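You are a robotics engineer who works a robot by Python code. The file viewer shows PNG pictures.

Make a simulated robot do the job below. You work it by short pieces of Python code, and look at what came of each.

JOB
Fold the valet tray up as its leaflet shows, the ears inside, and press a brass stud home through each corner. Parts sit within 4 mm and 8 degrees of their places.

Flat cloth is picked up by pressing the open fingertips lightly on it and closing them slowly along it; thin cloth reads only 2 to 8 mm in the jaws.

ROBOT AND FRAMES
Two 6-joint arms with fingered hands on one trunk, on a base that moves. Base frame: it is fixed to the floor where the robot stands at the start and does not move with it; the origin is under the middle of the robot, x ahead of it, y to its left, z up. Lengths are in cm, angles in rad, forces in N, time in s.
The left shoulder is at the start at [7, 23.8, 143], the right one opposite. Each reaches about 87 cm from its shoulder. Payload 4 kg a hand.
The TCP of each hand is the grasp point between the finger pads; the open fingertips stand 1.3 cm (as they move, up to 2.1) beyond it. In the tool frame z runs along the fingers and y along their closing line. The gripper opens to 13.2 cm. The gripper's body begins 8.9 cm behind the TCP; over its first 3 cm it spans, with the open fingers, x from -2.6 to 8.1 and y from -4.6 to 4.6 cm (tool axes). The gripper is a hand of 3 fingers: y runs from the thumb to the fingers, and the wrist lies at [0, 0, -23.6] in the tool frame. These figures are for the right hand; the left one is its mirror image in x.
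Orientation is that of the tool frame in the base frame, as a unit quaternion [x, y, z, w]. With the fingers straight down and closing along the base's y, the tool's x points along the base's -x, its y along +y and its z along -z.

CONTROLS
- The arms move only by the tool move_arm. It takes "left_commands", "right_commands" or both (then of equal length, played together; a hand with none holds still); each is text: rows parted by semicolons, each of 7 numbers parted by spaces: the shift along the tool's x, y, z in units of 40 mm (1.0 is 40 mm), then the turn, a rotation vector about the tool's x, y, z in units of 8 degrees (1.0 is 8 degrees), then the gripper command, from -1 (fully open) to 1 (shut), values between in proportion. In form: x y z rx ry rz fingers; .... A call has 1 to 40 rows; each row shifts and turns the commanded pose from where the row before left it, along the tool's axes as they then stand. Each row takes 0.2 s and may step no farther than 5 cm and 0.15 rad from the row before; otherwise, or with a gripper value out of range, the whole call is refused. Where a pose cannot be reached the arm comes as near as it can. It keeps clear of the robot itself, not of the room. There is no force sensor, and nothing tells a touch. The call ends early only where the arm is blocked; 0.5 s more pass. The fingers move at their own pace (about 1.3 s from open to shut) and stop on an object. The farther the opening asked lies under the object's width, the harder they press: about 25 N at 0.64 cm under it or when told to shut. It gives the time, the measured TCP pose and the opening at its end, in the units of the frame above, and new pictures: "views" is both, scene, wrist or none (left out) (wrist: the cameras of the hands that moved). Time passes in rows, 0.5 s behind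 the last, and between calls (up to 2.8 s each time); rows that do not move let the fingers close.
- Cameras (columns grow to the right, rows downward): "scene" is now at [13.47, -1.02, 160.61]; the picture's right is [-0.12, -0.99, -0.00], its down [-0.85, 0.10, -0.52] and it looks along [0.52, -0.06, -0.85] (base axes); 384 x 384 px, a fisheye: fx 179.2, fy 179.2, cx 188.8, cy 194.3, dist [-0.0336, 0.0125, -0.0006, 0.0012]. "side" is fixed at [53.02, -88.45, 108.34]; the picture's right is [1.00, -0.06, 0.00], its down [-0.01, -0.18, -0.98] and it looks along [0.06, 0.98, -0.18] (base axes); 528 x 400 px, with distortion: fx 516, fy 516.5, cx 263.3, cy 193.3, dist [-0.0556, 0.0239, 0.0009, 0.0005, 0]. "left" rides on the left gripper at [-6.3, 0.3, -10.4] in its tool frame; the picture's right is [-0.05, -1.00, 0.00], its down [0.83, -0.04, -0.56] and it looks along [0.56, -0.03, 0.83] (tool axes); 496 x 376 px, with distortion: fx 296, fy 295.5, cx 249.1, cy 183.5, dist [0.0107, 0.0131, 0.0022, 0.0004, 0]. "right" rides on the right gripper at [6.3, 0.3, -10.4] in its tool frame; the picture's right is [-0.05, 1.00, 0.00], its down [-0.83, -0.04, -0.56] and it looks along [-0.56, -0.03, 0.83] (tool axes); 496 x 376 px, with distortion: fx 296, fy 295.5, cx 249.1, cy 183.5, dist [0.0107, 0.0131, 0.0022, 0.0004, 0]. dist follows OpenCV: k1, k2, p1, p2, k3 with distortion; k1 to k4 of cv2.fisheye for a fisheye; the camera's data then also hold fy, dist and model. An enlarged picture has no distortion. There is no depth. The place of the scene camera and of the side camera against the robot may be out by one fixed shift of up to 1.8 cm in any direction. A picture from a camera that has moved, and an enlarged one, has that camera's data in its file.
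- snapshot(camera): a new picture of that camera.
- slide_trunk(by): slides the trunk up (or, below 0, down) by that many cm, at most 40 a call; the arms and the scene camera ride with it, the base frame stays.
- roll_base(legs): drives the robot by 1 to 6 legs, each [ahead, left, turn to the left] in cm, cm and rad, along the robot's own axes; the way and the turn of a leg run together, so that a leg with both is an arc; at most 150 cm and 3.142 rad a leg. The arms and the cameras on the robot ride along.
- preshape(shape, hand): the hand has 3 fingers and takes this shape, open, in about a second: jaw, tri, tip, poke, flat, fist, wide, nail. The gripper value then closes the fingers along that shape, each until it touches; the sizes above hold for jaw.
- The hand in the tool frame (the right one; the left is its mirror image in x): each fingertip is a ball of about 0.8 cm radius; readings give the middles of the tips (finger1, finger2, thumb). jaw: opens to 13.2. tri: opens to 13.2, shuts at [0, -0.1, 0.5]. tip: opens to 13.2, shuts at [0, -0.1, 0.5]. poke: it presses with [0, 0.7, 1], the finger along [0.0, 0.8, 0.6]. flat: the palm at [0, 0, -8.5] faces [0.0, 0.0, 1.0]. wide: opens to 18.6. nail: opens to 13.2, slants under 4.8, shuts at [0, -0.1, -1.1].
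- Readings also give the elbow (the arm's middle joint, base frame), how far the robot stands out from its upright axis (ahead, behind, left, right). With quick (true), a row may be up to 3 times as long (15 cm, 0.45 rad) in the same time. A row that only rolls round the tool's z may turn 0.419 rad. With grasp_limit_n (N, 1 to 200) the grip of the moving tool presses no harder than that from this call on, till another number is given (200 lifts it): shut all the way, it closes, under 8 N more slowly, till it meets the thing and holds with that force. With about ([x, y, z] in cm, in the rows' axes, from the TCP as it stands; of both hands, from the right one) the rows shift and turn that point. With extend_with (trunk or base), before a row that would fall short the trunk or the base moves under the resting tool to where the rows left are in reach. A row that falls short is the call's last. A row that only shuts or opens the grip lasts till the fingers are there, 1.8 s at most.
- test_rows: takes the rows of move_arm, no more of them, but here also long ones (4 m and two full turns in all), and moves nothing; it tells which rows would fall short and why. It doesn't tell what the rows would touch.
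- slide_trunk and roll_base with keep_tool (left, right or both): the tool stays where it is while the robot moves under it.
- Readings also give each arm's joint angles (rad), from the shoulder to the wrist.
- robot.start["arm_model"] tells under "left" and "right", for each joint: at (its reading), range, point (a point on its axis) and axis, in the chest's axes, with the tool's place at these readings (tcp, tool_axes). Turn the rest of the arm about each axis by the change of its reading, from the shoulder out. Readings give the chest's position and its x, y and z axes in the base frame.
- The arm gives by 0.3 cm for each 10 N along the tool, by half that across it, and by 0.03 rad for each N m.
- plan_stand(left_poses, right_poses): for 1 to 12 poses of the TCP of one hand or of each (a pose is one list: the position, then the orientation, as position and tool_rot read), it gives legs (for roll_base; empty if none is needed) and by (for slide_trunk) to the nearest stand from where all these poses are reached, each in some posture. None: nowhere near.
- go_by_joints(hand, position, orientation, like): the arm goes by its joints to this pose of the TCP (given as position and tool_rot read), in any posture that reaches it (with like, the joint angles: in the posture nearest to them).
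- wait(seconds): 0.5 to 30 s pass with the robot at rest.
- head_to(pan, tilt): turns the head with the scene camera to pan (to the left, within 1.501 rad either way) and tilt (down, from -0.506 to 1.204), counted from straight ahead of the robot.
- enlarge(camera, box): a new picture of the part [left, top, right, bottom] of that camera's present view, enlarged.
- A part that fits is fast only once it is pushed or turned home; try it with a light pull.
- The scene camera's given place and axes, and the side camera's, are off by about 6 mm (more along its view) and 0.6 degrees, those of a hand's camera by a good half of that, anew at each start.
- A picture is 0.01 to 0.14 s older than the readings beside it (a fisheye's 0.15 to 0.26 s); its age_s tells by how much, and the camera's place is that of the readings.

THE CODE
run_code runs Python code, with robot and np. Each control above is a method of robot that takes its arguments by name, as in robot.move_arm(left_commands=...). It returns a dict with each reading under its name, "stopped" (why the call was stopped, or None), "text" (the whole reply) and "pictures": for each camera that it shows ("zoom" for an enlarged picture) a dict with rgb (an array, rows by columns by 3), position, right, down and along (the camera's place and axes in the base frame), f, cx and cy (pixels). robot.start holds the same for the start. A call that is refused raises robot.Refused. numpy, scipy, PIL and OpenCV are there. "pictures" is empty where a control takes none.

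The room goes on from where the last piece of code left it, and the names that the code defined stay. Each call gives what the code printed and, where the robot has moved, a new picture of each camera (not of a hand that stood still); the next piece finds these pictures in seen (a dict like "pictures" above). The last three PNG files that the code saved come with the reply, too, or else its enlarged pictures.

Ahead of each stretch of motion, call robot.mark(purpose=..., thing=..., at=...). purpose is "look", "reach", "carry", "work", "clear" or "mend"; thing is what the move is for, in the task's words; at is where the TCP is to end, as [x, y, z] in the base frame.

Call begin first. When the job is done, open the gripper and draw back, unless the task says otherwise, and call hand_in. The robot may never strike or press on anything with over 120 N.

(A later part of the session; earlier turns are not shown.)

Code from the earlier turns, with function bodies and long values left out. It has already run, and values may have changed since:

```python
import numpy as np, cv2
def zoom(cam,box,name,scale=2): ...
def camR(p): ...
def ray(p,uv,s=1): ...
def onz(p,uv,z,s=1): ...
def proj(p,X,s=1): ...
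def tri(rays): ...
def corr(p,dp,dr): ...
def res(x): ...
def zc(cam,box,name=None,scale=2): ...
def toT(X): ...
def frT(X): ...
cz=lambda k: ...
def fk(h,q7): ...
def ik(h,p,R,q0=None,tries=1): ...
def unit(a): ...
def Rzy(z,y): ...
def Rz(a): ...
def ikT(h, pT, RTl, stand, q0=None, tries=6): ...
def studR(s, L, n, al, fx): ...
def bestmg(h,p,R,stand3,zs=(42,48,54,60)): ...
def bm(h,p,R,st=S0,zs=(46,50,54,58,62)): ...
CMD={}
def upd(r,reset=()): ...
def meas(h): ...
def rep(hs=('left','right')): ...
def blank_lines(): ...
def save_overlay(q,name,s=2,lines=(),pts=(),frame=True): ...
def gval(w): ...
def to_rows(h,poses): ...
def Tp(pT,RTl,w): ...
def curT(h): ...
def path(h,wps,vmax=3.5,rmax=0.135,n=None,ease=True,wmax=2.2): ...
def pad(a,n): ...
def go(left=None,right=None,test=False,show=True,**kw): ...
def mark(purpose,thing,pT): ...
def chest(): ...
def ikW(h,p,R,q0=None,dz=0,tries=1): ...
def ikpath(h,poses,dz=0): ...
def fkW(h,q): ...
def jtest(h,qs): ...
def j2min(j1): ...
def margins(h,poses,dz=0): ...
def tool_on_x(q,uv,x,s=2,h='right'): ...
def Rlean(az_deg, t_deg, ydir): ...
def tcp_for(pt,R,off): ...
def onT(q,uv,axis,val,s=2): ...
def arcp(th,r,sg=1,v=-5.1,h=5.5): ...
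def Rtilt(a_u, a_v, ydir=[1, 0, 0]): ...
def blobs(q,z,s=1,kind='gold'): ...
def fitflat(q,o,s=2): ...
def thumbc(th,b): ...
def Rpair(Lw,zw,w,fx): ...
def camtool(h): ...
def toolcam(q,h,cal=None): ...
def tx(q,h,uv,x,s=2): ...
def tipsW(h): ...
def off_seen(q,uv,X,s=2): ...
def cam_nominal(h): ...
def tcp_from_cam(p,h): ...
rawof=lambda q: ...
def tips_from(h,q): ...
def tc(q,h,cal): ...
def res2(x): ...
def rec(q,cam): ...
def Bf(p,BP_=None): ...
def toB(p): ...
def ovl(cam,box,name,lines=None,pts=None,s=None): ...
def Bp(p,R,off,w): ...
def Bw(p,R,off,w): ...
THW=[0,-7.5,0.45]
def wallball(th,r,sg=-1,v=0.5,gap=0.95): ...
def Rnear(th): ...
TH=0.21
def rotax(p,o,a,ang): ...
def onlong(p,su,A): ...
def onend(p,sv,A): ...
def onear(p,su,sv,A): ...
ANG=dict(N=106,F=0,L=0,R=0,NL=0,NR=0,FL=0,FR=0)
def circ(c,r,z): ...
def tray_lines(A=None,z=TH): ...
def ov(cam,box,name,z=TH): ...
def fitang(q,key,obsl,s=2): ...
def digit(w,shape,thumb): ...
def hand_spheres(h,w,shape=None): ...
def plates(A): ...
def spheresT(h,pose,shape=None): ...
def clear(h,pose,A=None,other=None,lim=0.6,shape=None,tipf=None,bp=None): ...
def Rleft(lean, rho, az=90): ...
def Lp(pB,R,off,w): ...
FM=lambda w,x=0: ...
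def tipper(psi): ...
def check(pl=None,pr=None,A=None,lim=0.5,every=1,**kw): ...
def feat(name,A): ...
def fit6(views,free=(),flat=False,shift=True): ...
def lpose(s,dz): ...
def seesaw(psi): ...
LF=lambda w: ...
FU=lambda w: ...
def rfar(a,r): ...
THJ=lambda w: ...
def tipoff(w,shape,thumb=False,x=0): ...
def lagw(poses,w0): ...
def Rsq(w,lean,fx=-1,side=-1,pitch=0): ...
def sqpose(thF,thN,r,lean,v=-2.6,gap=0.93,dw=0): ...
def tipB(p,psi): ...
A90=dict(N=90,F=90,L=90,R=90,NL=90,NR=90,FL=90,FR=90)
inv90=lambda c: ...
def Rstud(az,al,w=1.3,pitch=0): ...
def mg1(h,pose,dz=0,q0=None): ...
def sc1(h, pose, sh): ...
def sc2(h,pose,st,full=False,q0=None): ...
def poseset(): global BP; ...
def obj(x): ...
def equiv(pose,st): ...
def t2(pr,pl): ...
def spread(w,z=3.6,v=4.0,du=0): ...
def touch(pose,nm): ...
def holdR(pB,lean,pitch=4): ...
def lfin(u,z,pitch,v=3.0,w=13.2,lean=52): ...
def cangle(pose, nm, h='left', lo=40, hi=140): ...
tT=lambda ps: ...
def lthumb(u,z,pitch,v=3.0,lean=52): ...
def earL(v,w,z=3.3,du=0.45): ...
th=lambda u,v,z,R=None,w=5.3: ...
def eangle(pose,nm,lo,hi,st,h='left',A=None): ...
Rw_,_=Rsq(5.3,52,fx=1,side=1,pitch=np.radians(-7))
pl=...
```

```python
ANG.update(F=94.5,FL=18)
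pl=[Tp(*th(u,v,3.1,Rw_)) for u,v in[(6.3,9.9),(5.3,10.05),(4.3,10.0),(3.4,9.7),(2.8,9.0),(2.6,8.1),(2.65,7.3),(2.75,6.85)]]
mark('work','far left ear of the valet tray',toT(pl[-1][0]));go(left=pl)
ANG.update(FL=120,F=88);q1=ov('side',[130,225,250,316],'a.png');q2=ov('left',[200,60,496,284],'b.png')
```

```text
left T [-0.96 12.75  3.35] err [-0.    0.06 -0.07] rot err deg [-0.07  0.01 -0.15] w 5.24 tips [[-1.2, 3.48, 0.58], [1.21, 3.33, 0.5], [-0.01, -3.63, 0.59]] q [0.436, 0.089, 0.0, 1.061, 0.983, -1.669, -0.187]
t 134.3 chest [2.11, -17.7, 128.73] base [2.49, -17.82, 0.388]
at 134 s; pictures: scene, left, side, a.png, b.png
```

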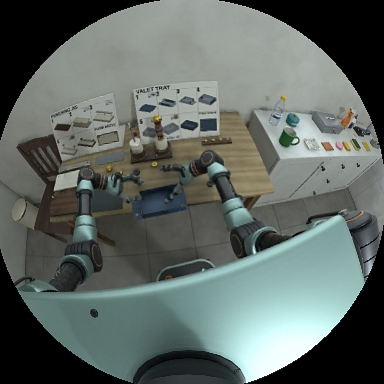

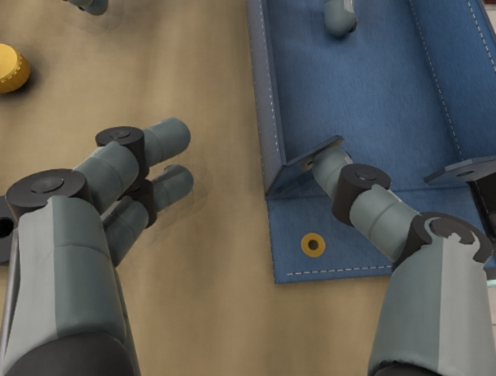

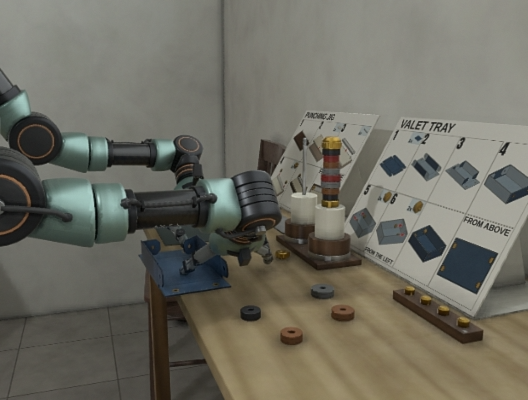

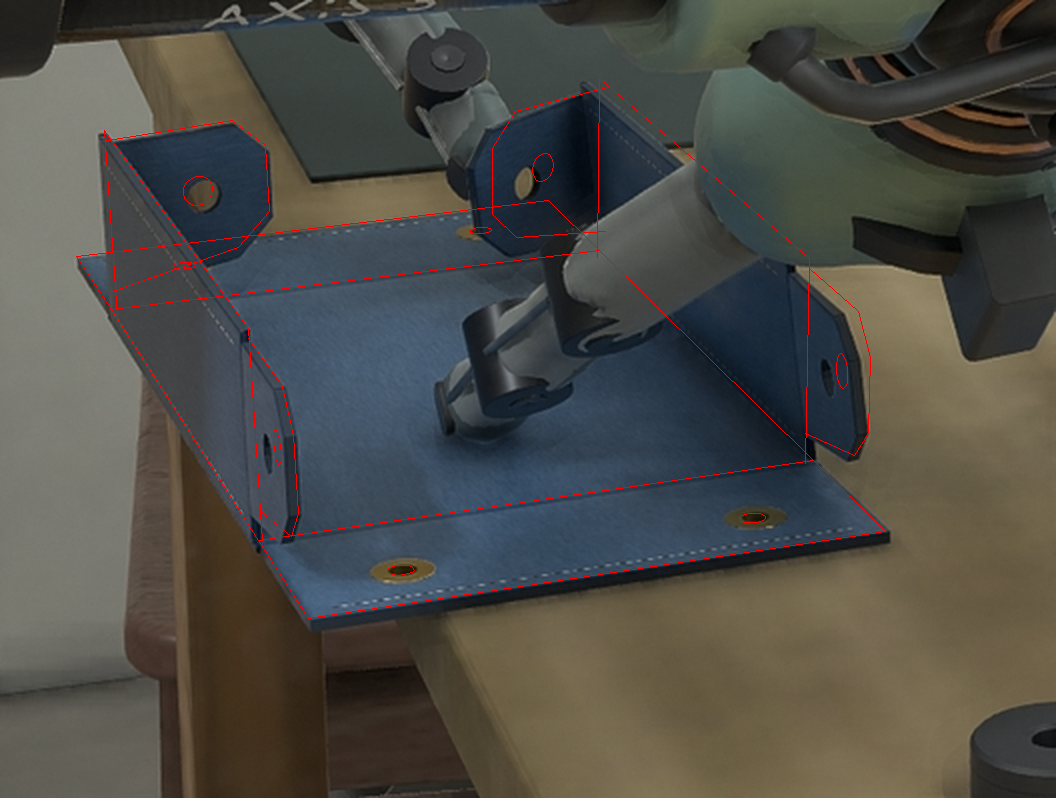

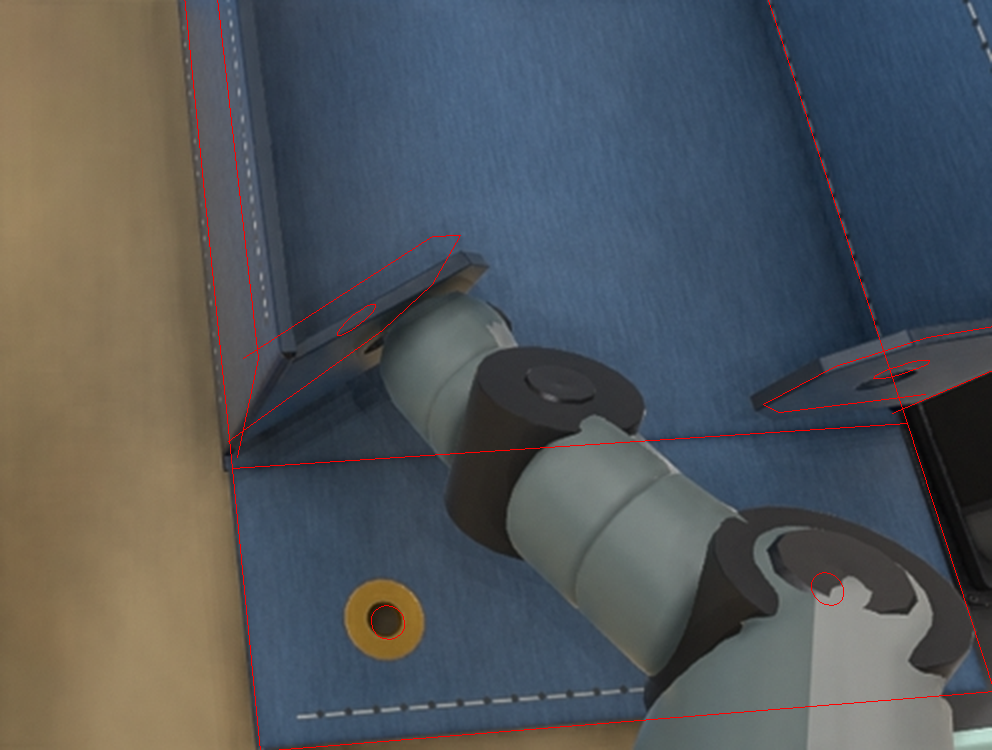

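```python
def holdL(pB,lean=55,pitch=7):
    R,_=Rsq(13.2,lean,fx=1,side=1,pitch=np.radians(pitch));return Bw(pB,R,THW,13.2)
ANG.update(F=94.5,FL=85)
pl=[Tp(*th(2.8,6.65,3.1,Rw_))]*6
hl=holdL([0.7,10.1,1.06]);sv=CMD['left'];CMD['left']=list(pl[-1])
p2=path('left',[th(2.6,8.2,3.1,Rw_),th(1.9,9.7,3.0,Rw_),(hl[0]+[0,0,0.8],hl[1],13.2)],n=8)
p2=[(p[0],p[1],w) for p,w in zip(p2,[5.3,5.3,5.3,8,11,13.2,13.2,13.2])]
p2+=[Tp(hl[0]+[0,0,z],hl[1],13.2) for z in(0.25,-0.3,-0.75)];CMD['left']=sv
check(lagw(p2[:-2],5.3)[2:],None,ANG,lim=0.3);pl+=p2
mark('work','left end flap of the valet tray',toT(pl[-1][0]));go(left=pl)
Re,offe=Rsq(7.0,61)
def earR(v,w,z=3.2,du=0.0): return Bp([du,-v,z],Re,offe,w)
pR,RR,wR=curT('right');e=tT(earR(9.3,13.2,3.2,-0.15))
pr=path('right',[(pR+[0,-0.3,2.2],RR,13.2),(pR+[-2.5,-2.6,5.3],RR,13.2),(e[0]+[0.3,0.3,2.6],e[1],13.2),e],vmax=2.4)
check(None,pr[1:],ANG,lim=0.3)
r=go(right=pr,test=True)
if 'fall short' not in r['text']:
    mark('reach','right ears of the valet tray',e[0]);go(right=pr)
```

```text
6 left {'endL': (0.22, 'th nail')}
L {'err': np.float64(0.0), 'j2': np.float64(0.338), 'lim': [1.56, 0.55, 1.0, 1.74, 0.35, 2.65], 'step': np.float64(0.03), 'qend': [0.41, 0.17, 1.03, 1.12, -1.54, -0.35]}
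left T [ 0.71 16.03  2.51] err [ 0.08 -0.02  0.54] rot err deg [-0.4   1.45  0.25] w 13.18 tips [[-1.27, 7.39, 0.66], [1.22, 7.46, 0.6], [0.06, -7.69, 0.29]] q [0.422, 0.168, 0.0, 1.004, 1.124, -1.546, -0.347]
t 138.2 chest [2.04, -17.93, 128.69] base [2.49, -17.82, 0.388]
R {'err': np.float64(0.0), 'j2': np.float64(0.069), 'lim': [1.24, 0.32, 0.95, 1.72, 0.45, 2.86], 'step': np.float64(0.11), 'qend': [0.09, 0.08, 1.45, 1.15, -1.53, -0.14]}
9 rows: every row is in reach
right fingertips at the last pose, as now bent (base frame): [[52.2, -2.9, 83.7], [52.9, -3.8, 81.6], [39.1, -9.4, 80.9]]
right T [-6.59 -4.07  3.89] err [ 0.16 -0.24 -0.06] rot err deg [-0.08 -0.09  0.23] w 13.2 tips [[1.22, 7.31, 0.48], [-1.18, 7.39, 0.52], [-0.07, -7.42, 0.43]] q [0.079, 0.087, 0.0, 1.471, 1.152, -1.532, -0.141]
t 141.1 chest [2.18, -17.66, 128.77] base [2.49, -17.82, 0.388]
at 141 s; pictures: scene, right, left, side
```

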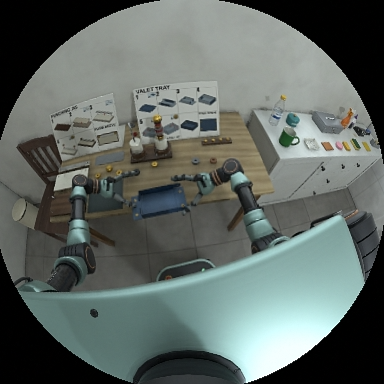

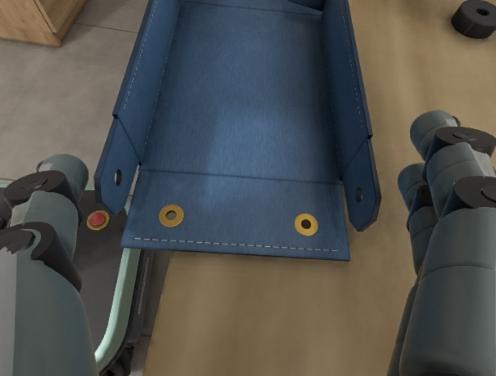

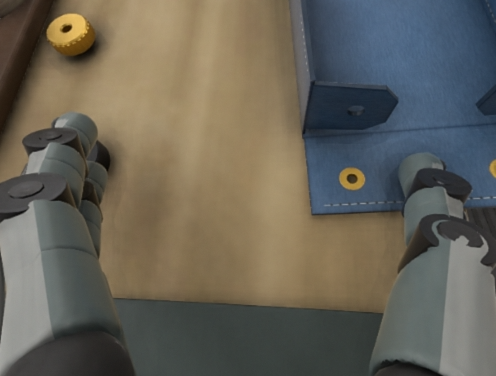

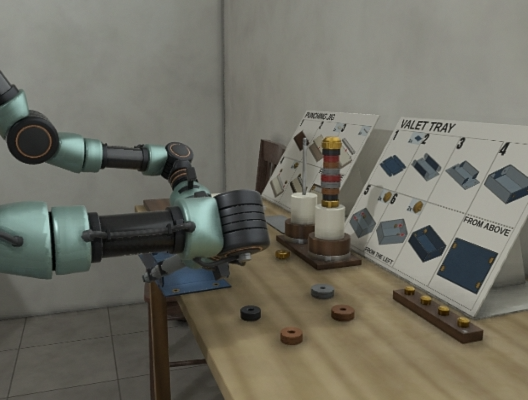

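```python
q3=ov('right',[60,0,440,288],'a.png');q2=ov('scene',[125,180,195,230],'b.png')
```

```text
at 141 s; pictures: a.png, b.png
```

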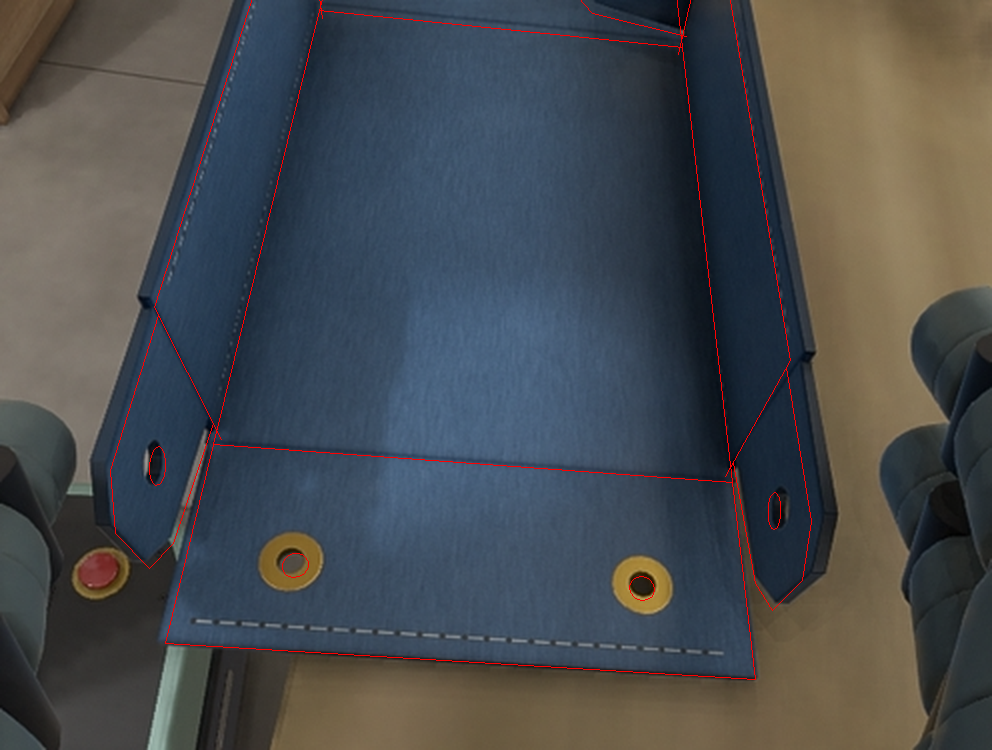

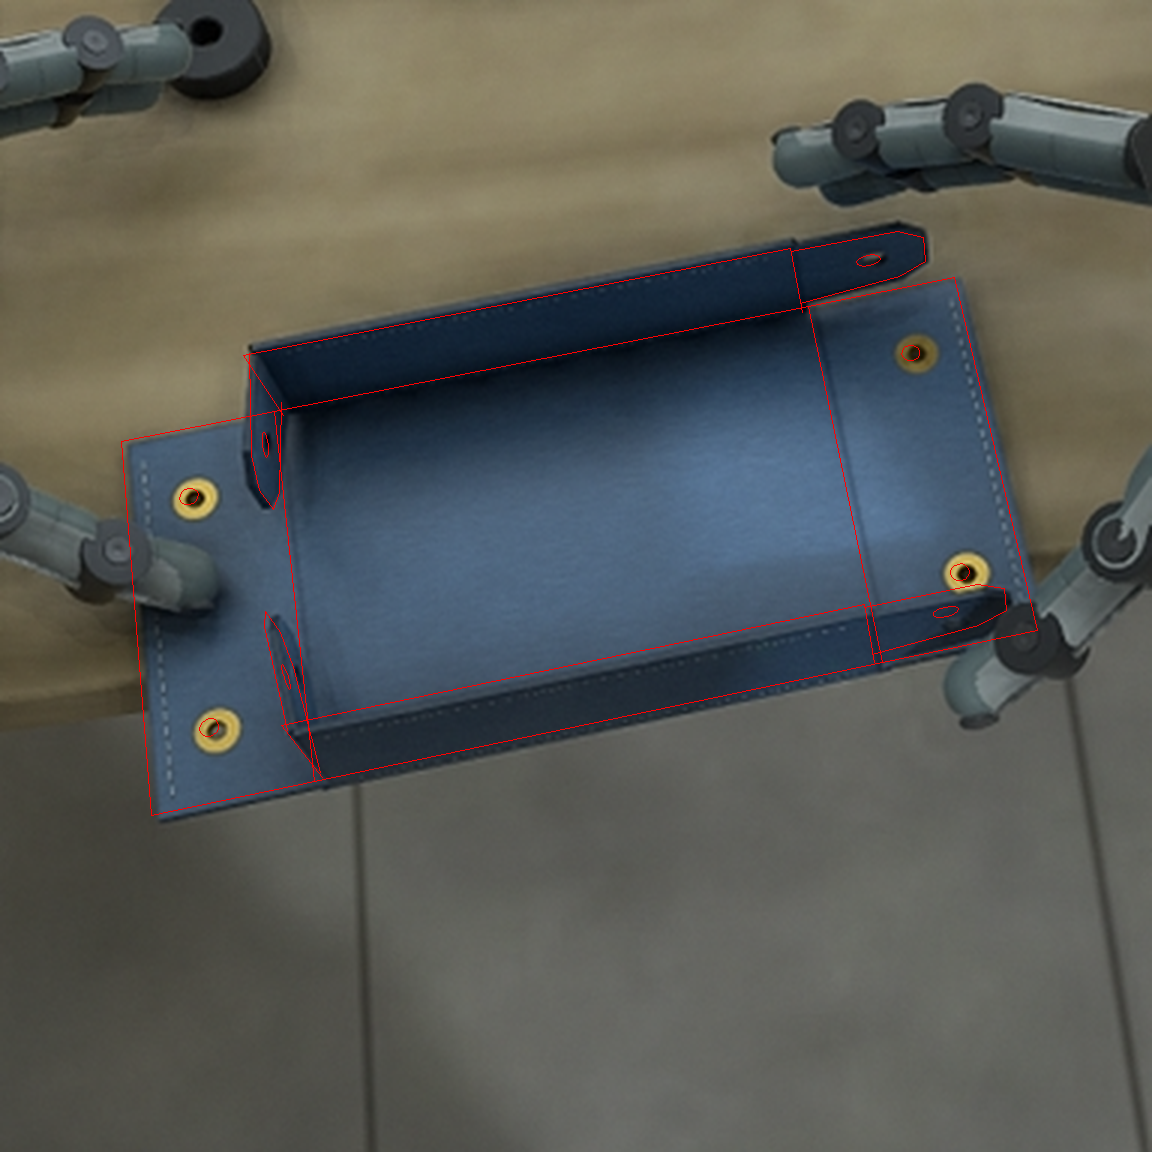

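```python
ANG.update(F=93.5,N=88,FL=84,NL=84)
pr=[earR(v,w,3.2,-0.2) for v,w in[(9.25,10.5),(9.15,8),(9.05,5.3),(9.0,5.3),(9.0,5.3)]]
mark('work','right ears of the valet tray',toT(pr[-1][0]));r=go(right=pr,grasp_limit_n=15)
q3=ov('right',[60,40,440,328],'a.png')
```

```text
right T [-6.64 -3.69  3.94] err [ 0.17 -0.16 -0.01] rot err deg [-0.   -0.08  0.05] w 5.67 tips [[1.16, 3.4, 0.48], [-1.18, 3.83, 0.49], [0.02, -3.63, 0.34]] q [0.079, 0.082, 0.0, 1.473, 1.145, -1.532, -0.141]
t 143.2 chest [2.16, -17.69, 128.77] base [2.49, -17.82, 0.388]
at 143 s; pictures: scene, right, side, a.png
```

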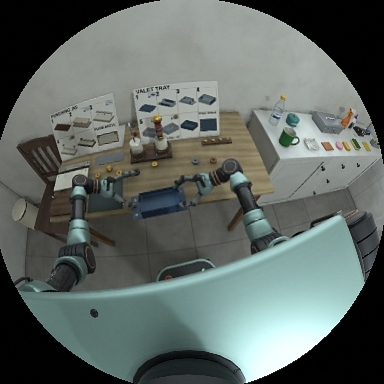

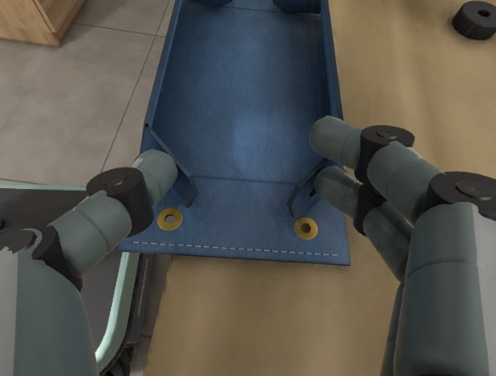

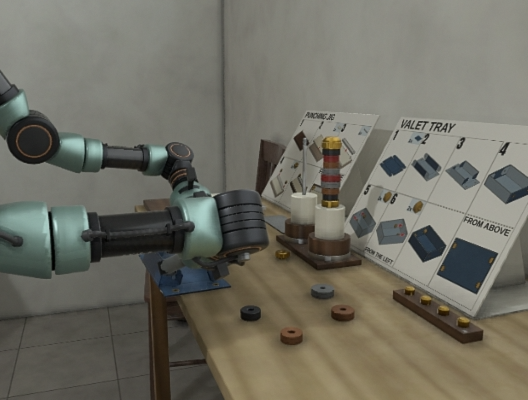

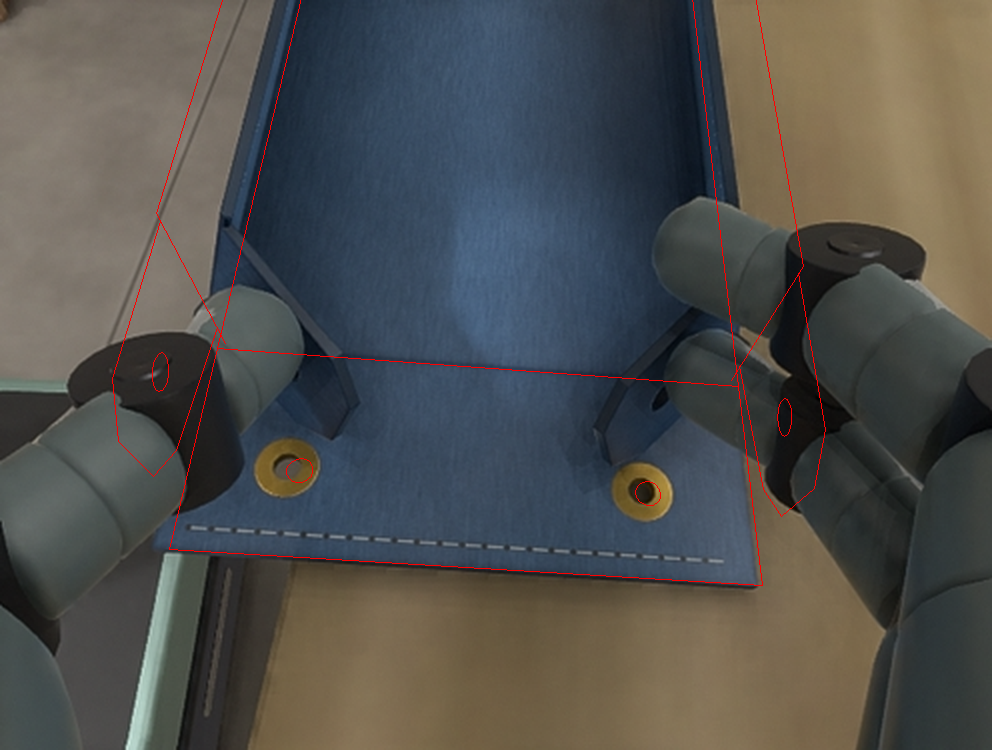

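```python
pr=[earR(v,5.3,z,du) for v,z,du in[(8.6,3.2,-.22),(8.05,3.25,-.25),(7.5,3.35,-.28),(7.05,3.42,-.3),(6.9,3.42,-.3)]]
mark('work','right ears of the valet tray',toT(pr[-1][0]));go(right=pr)
ANG.update(FR=120,NR=120,F=92,N=90)
q3=ov('right',[60,40,440,328],'a.png');q2=ov('scene',[125,180,195,230],'b.png')
```

```text
right T [-7.01 -1.61  4.18] err [-0.   -0.17  0.01] rot err deg [0.04 0.01 0.21] w 5.08 tips [[1.19, 3.28, 0.46], [-1.23, 3.4, 0.53], [-0.08, -3.39, 0.48]] q [0.075, 0.028, 0.0, 1.487, 1.091, -1.534, -0.127]
t 144.7 chest [2.15, -17.69, 128.77] base [2.49, -17.82, 0.388]
at 145 s; pictures: scene, right, side, a.png, b.png
```

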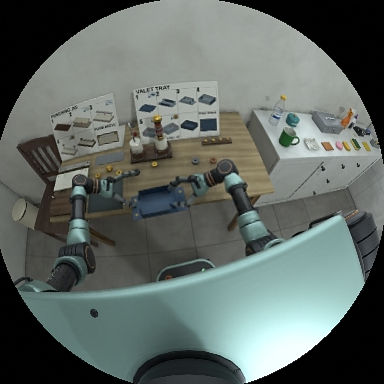

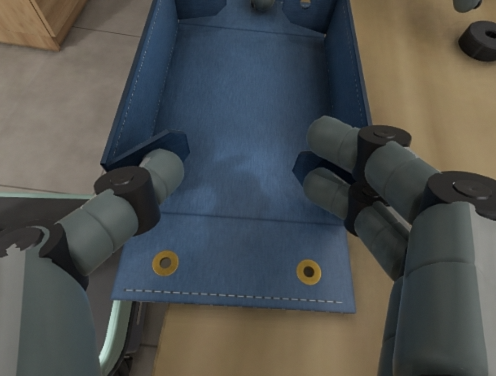

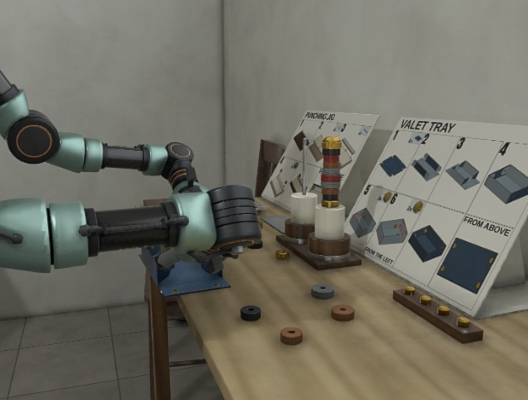

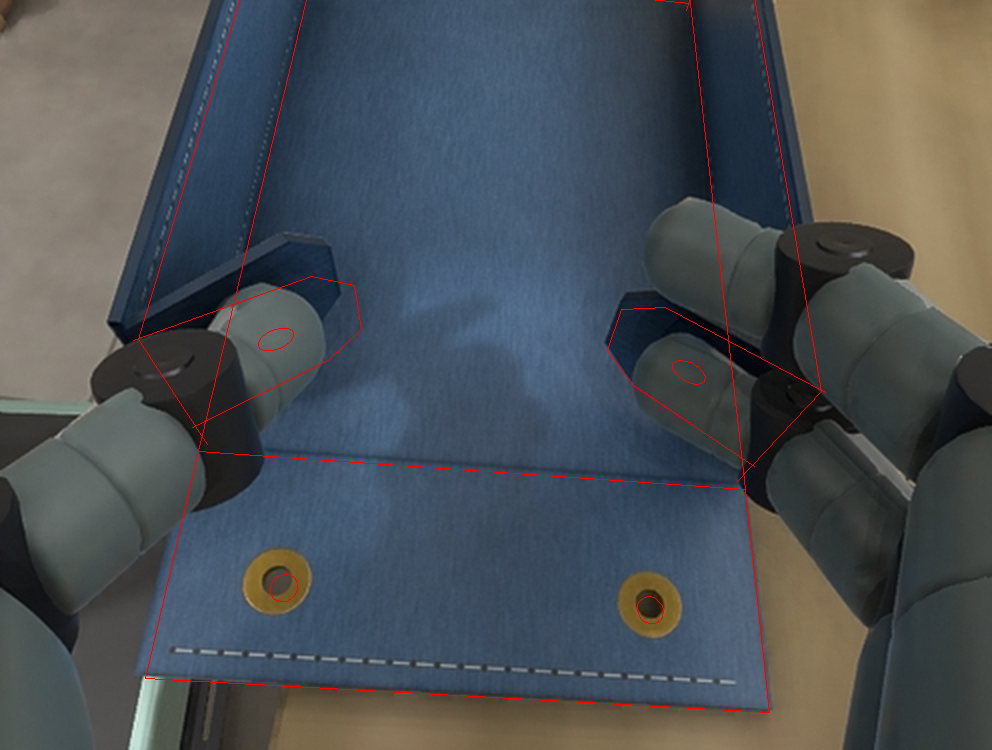

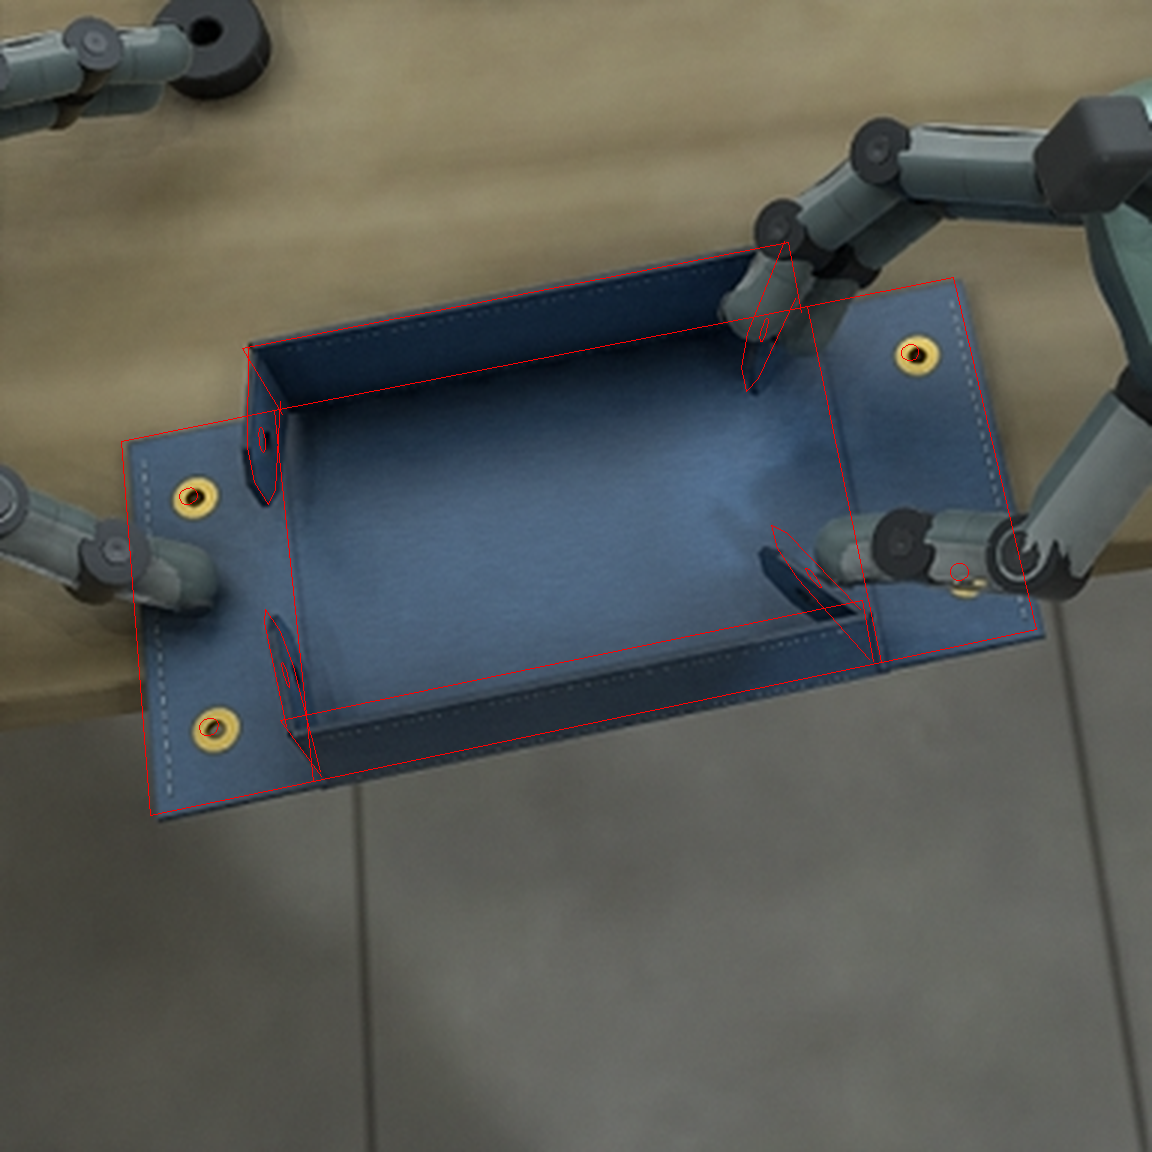

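```python
pr=[earR(6.9,5.3,3.42,-.2)]*3+[earR(v,5.3,z,-.2) for v,z in[(7.2,3.6),(8.0,3.75),(8.9,3.75),(9.6,3.7)]]
mark('clear','right ears of the valet tray',toT(pr[-1][0]));go(right=pr)
```

```text
right T [-6.73 -4.34  4.61] err [ 0.06 -0.21  0.16] rot err deg [-0.01 -0.02  0.26] w 5.31 tips [[1.16, 3.39, 0.53], [-1.24, 3.35, 0.44], [0.02, -3.5, 0.42]] q [0.075, 0.098, 0.0, 1.491, 1.161, -1.539, -0.127]
t 146.7 chest [2.17, -17.68, 128.77] base [2.49, -17.82, 0.388]
at 147 s; pictures: scene, right, side
```

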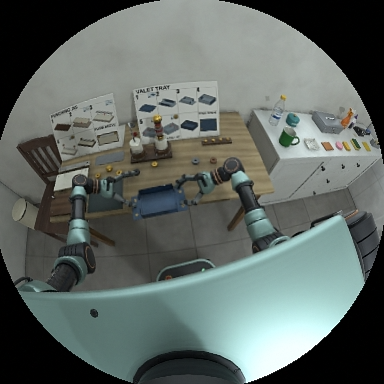

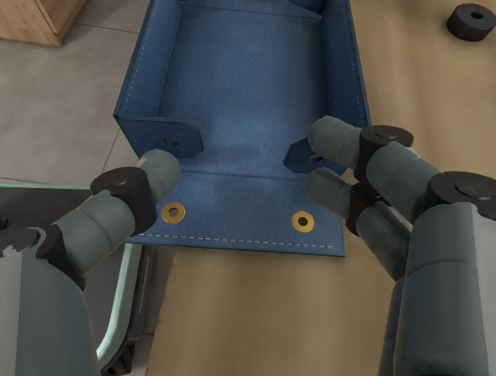

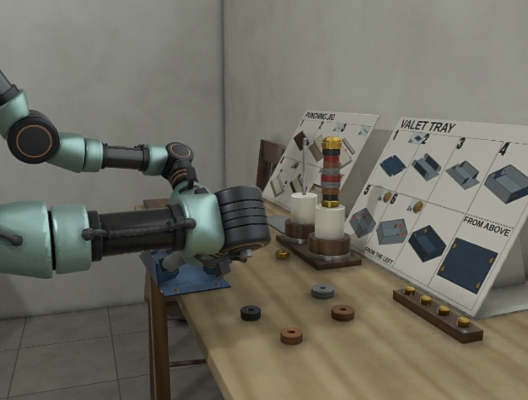

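```python
ANG.update(FR=85,NR=88,F=92,N=87)
q3=ov('right',[60,20,440,308],'a.png');q2=ov('scene',[125,180,195,230],'b.png');q4=ov('left',[250,0,496,230],'c.png')
```

```text
at 147 s; pictures: a.png, b.png, c.png
```

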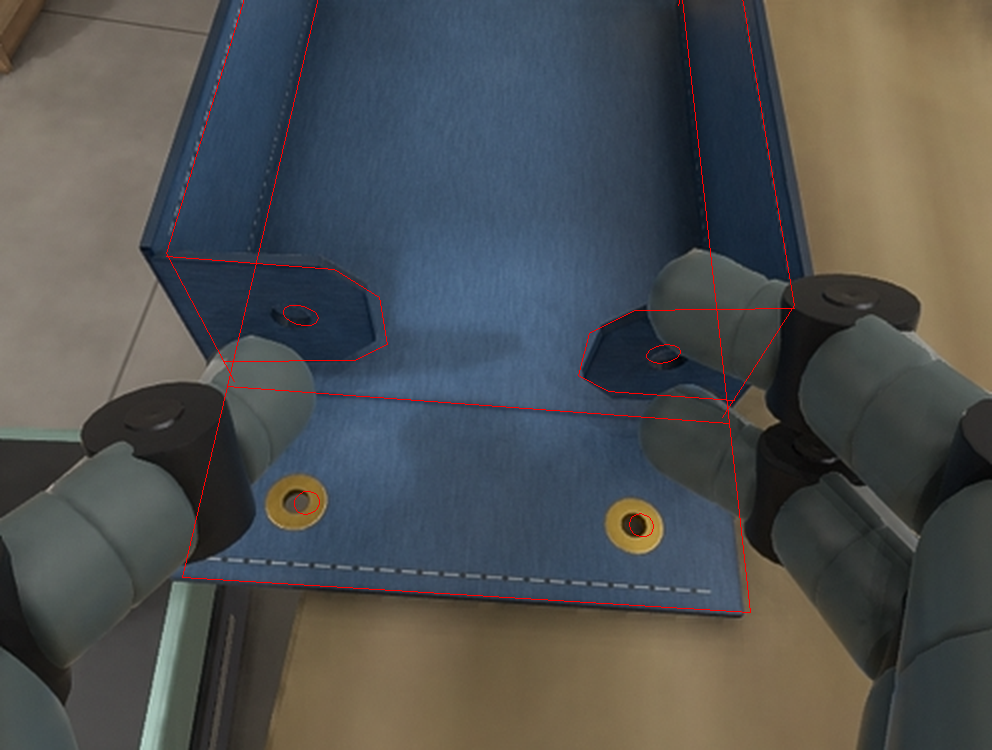

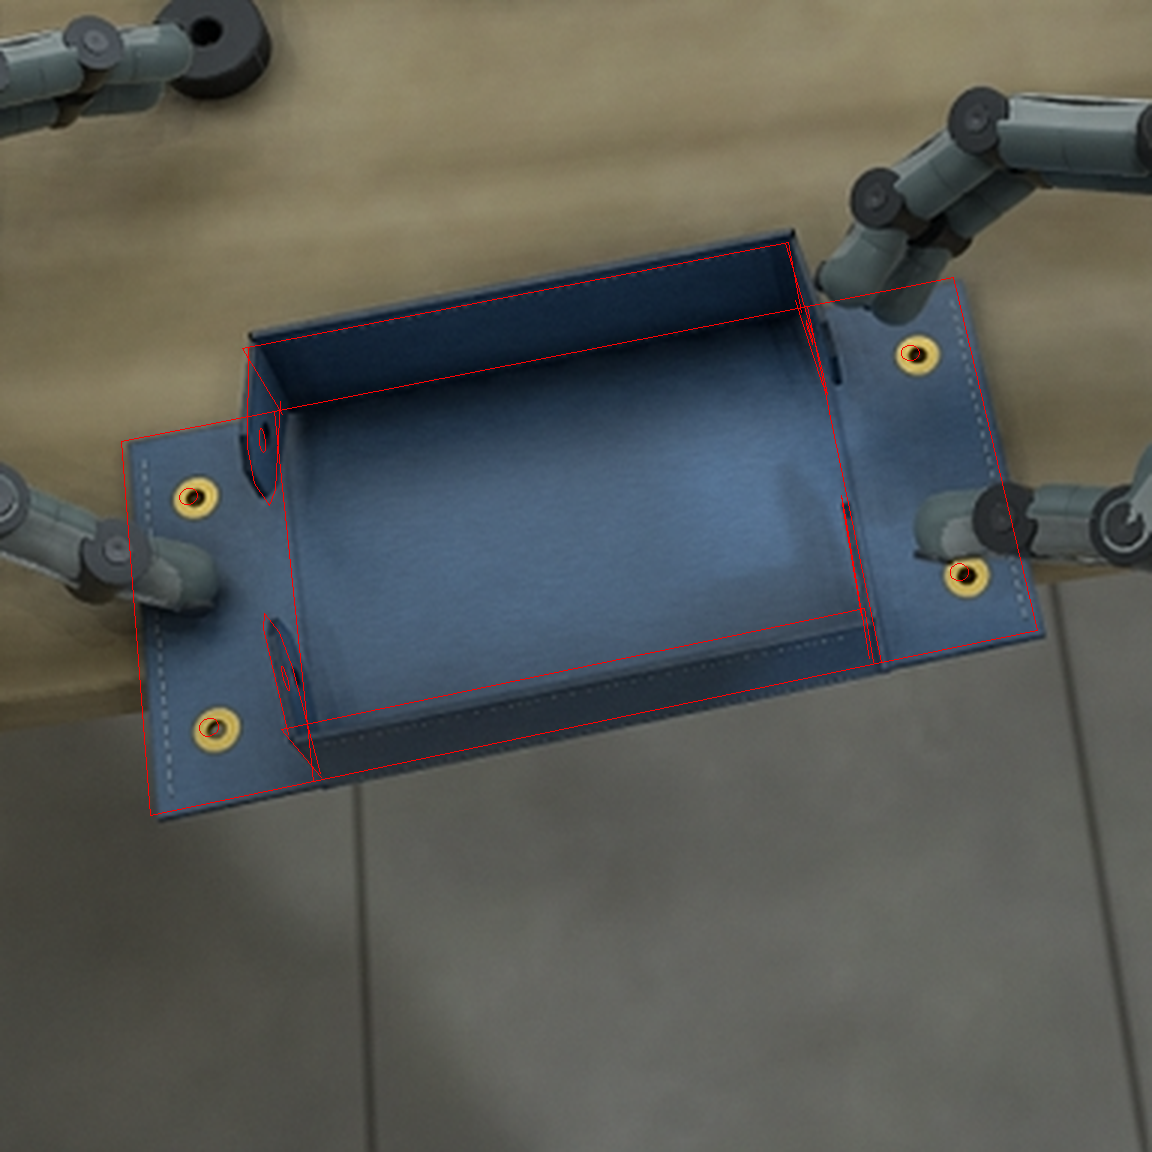

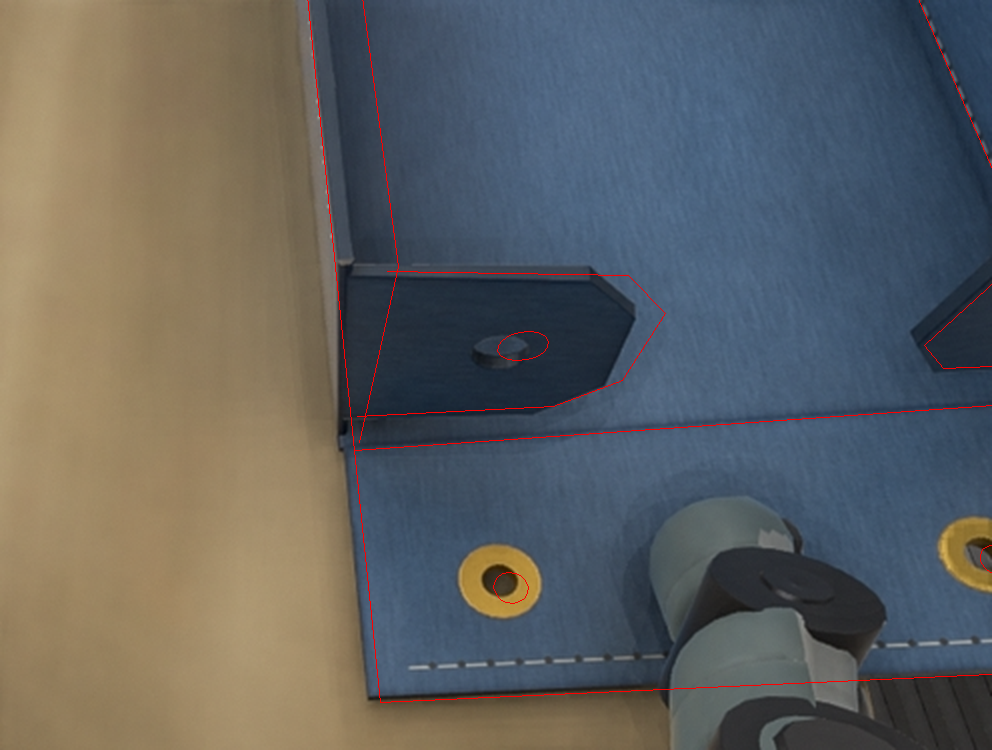

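```python
A,R,t,x=fit6([(q3,2,dict(gNR=(296,501),gFR=(635,525),eFR=(742,614),hNRo=(291,319),hFRo=(666,358),lNR=(154,247)),.15),
 (q4,2,dict(gFL=(500,581),eFL=(369,697),hFLo=(499,353),lFL=(352,262),bFL=(346,447)),.15),
 (q2,3,dict(gFL=(196,497),gNL=(216,730),gFR=(917,355),gNR=(966,575),eNL=(158,821),eNR=(1044,635),lFL=(252,339),lFR=(792,236),lNL=(291,737),lNR=(872,617)),.3)],('N','F','FR','NR','FL'),flat=True)
BP=np.array(x[:3]);ANG.update({k:float(A[k]) for k in('N','F','FR','NR','FL')})
```

```text
t [-6.97  5.55  0.  ] yaw 2.32 tilts  {'N': 86.3, 'F': 86.9, 'FR': 85.6, 'NR': 90.2, 'FL': 81.5} shifts [-0.14  0.05  0.03  0.16 -0.01  0.04 -0.08 -0.13 -0.1 ] max px 4.6
at 147 s; pictures: none, as the robot has not moved
```

```python
Rq,offq=Rsq(11.1,59)
def sqR(v,w,z=3.2,du=-0.1): return Bp([du,-v,z],Rq,offq,w)
pr=[earR(9.7,9,3.6,-.15),sqR(9.7,13.2,3.5),sqR(9.6,13.2,3.4),sqR(9.2,13.2,3.3),sqR(8.2,13.2),sqR(7.0,13.2),sqR(6.2,13.2),sqR(6.0,12.2),sqR(6.0,11.45)]
mark('work','long walls of the valet tray',toT(pr[-1][0]));go(right=pr,grasp_limit_n=4)
```

```text
right T [-6.68 -0.59  4.06] err [ 0.17 -0.04  0.1 ] rot err deg [ 0.24  0.01 -0.18] w 11.41 tips [[1.22, 6.27, 0.59], [-1.16, 6.38, 0.6], [-0.01, -6.48, 0.5]] q [0.077, -0.007, 0.0, 1.499, 1.026, -1.531, -0.066]
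t 149.8 chest [2.16, -17.66, 128.77] base [2.49, -17.82, 0.388]
at 150 s; pictures: scene, right, side
```

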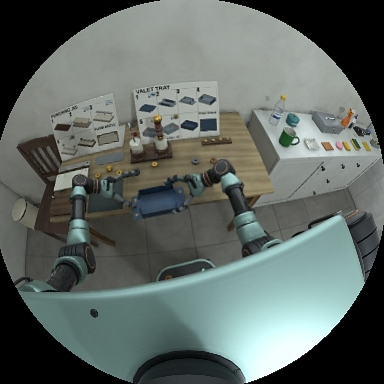

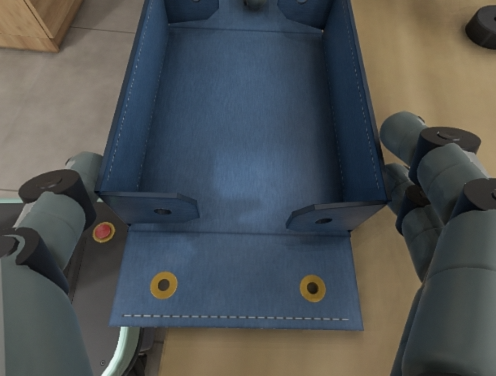

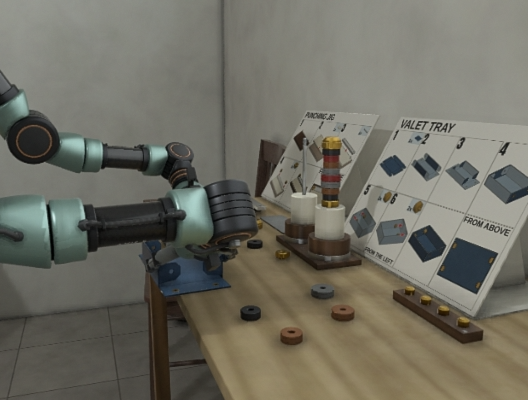

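```python
ANG.update(N=90,F=90)
q3=ov('right',[40,90,460,376],'a.png');q4=ov('left',[250,0,496,230],'c.png');print(toB(toT(tipsW('right'))))
```

```text
[[ 6.18 -4.73  5.31]
 [ 6.51 -5.93  3.27]
 [-6.4  -6.01  3.27]]
at 150 s; pictures: a.png, c.png
```

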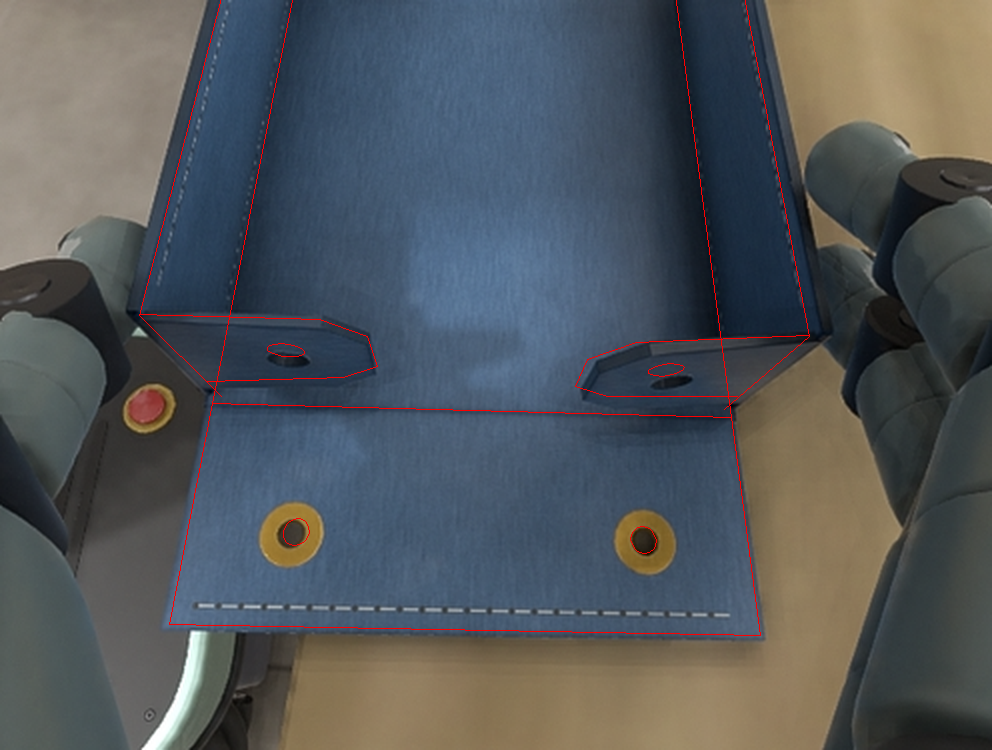

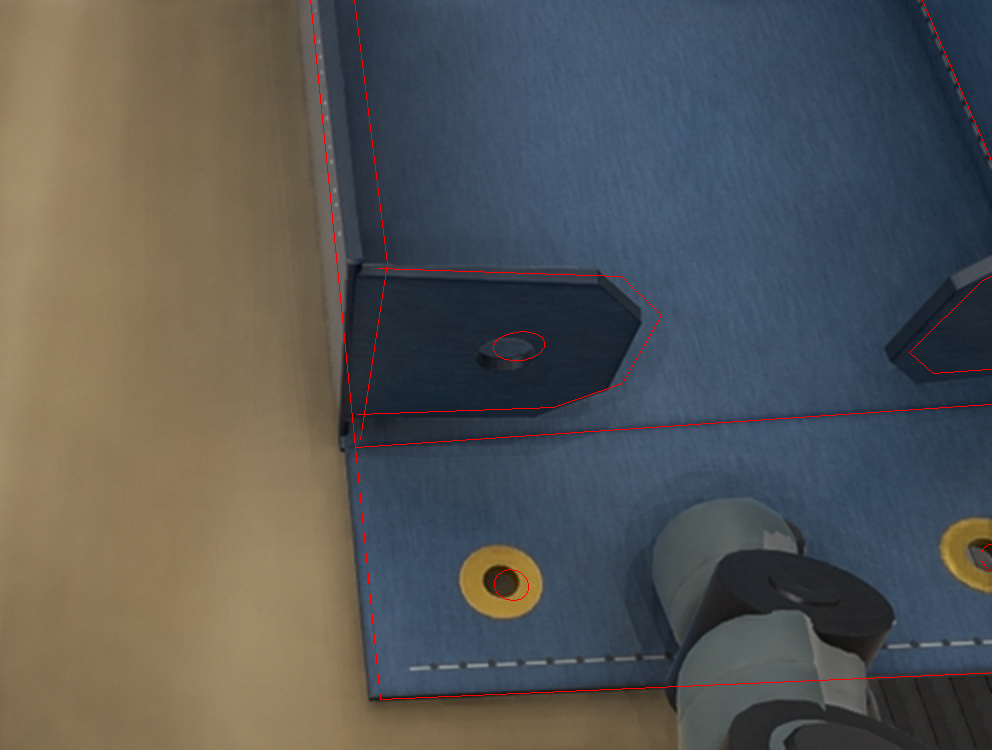

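```python
A,R,t,x=fit6([(q3,2,dict(gNR=(292,534),gFR=(645,541),eNR=(163,629),eFR=(765,638),hNRo=(289,358),hFRo=(672,380),lNR=(141,310),lFR=(818,333)),.2),
 (q4,2,dict(gFL=(501,581),eFL=(370,698),hFLo=(504,356),lFL=(361,262),bFL=(347,447)),.2)],('N','F','FR','NR','FL'),flat=True)
print([np.round(feat(n,dict(A,NR=90,FR=90)),2) for n in('hNR','hFR')],onend([3.41,-10.03,TH],-1,A90))
```

```text
t [-6.91  5.51  0.  ] yaw 2.44 tilts  {'N': 92.5, 'F': 88.4, 'FR': 84.8, 'NR': 92.4, 'FL': 81.0} shifts [-0.12 -0.01  0.21  0.12  0.01  0.04] max px 3.8
[array([-3.36, -7.2 ,  2.55]), array([ 3.54, -7.2 ,  2.7 ])] [ 3.41 -7.4   2.63]
at 150 s; pictures: none, as the robot has not moved
```

```python
BP=np.array([-6.95,5.53,np.radians(2.38)]);ANG.update(N=92,F=91,FR=85,NR=92,FL=81,NL=84)
pR,RR,wR=curT('right')
pr=[Tp(pR+[-0.17,0,0],RR,wR)]*2
hr=holdR([-0.25,-9.5,1.06],56,5)
pr+=[Tp(pR+[-0.1,0,0],RR,13.2)]*2;sv=CMD['right'];CMD['right']=list(pr[-1])
p2=path('right',[tT(sqR(8.2,13.2,3.3,-0.15)),tT(sqR(9.9,13.2,3.3,0.3)),(hr[0]+[-2.5,-0.5,1.9],hr[1],13.2),(hr[0]+[0,0,0.7],hr[1],13.2)],vmax=2.0)
p2+=[Tp(hr[0]+[0,0,z],hr[1],13.2) for z in(0.15,-0.4,-0.9)];CMD['right']=sv
check(None,p2[:-3],ANG,lim=0.3)
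print(clear('right',Tp(*hr),dict(ANG,R=90,L=90),None,1.0,tipf=inv90))
r=go(right=pr+p2,test=True)
if 'fall short' not in r['text']:
    mark('work','right end flap of the valet tray',toT(p2[-1][0]));go(right=pr+p2)
def lifter(psi,thL,r,u,lean,pitch,gap=0.85,bp=None,dz=0):
    global BP
    sv=BP;BP=BP if bp is None else bp
    p=tipB(onend([u,7.5+r,-gap],1,dict(L=thL)),psi)+[0,0,dz]
    R,_=Rsq(13.2,lean,fx=1,side=1,pitch=np.radians(pitch));o=Bw(p,R,THW,13.2);BP=sv;return o
for a in[(0,0,5.8,-3.7,58,20,2.2),(0,0,3.1,-3.7,58,20,2.1),(10,3,3.1,-3.7,58,16,1.6),(25,5,3.1,-3.7,58,10,1.1)]:
    ps=Tp(*lifter(*a));print(a,clear('left',ps,dict(ANG,L=a[1],R=a[0]),None,0.8,tipf=lambda c:tipB(c,-a[0])),margins('left',[ps])['j2'])
```

```text
R {'err': np.float64(0.0), 'j2': np.float64(0.158), 'lim': [1.23, 0.41, 1.02, 1.74, 0.47, 2.82], 'step': np.float64(0.08), 'qend': [0.29, 0.06, 1.23, 1.04, -1.47, -0.19]}
{'table': [(0.2, 'th nail'), (0.2, 'th tip'), (0.53, 'th dist')], 'endR': [(-0.01, 'th nail'), (-0.01, 'th tip'), (0.32, 'th dist')], 'earNR': [(0.73, 'th nail'), (0.93, 'th tip')]}
15 rows: every row is in reach
right fingertips at the last pose, as now bent (base frame): [[58.2, -1.0, 81.2], [59.1, -2.1, 79.3], [46.9, -6.4, 78.3]]
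right T [ 0.84 -3.77  2.29] err [ 0.27 -0.07  0.73] rot err deg [0.58 1.71 0.08] w 13.15 tips [[1.19, 7.45, 0.46], [-1.2, 7.4, 0.43], [0.03, -7.54, 0.4]] q [0.307, 0.061, 0.0, 1.169, 1.056, -1.468, -0.197]
t 153.7 chest [1.92, -17.7, 128.75] base [2.49, -17.82, 0.388]
(0, 0, 5.8, -3.7, 58, 20, 2.2) {} 0.425
(0, 0, 3.1, -3.7, 58, 20, 2.1) {'endL': [(-0.17, 'th dip'), (0.17, 'th mid'), (0.24, 'th dist')]} 0.373
(10, 3, 3.1, -3.7, 58, 16, 1.6) {'endL': [(0.02, 'th dip'), (0.22, 'th dist'), (0.3, 'th mid')]} 0.388
(25, 5, 3.1, -3.7, 58, 10, 1.1) {'endL': [(0.15, 'th dist'), (0.25, 'th tip'), (0.29, 'th dip')]} 0.372
at 154 s; pictures: scene, right, side
```

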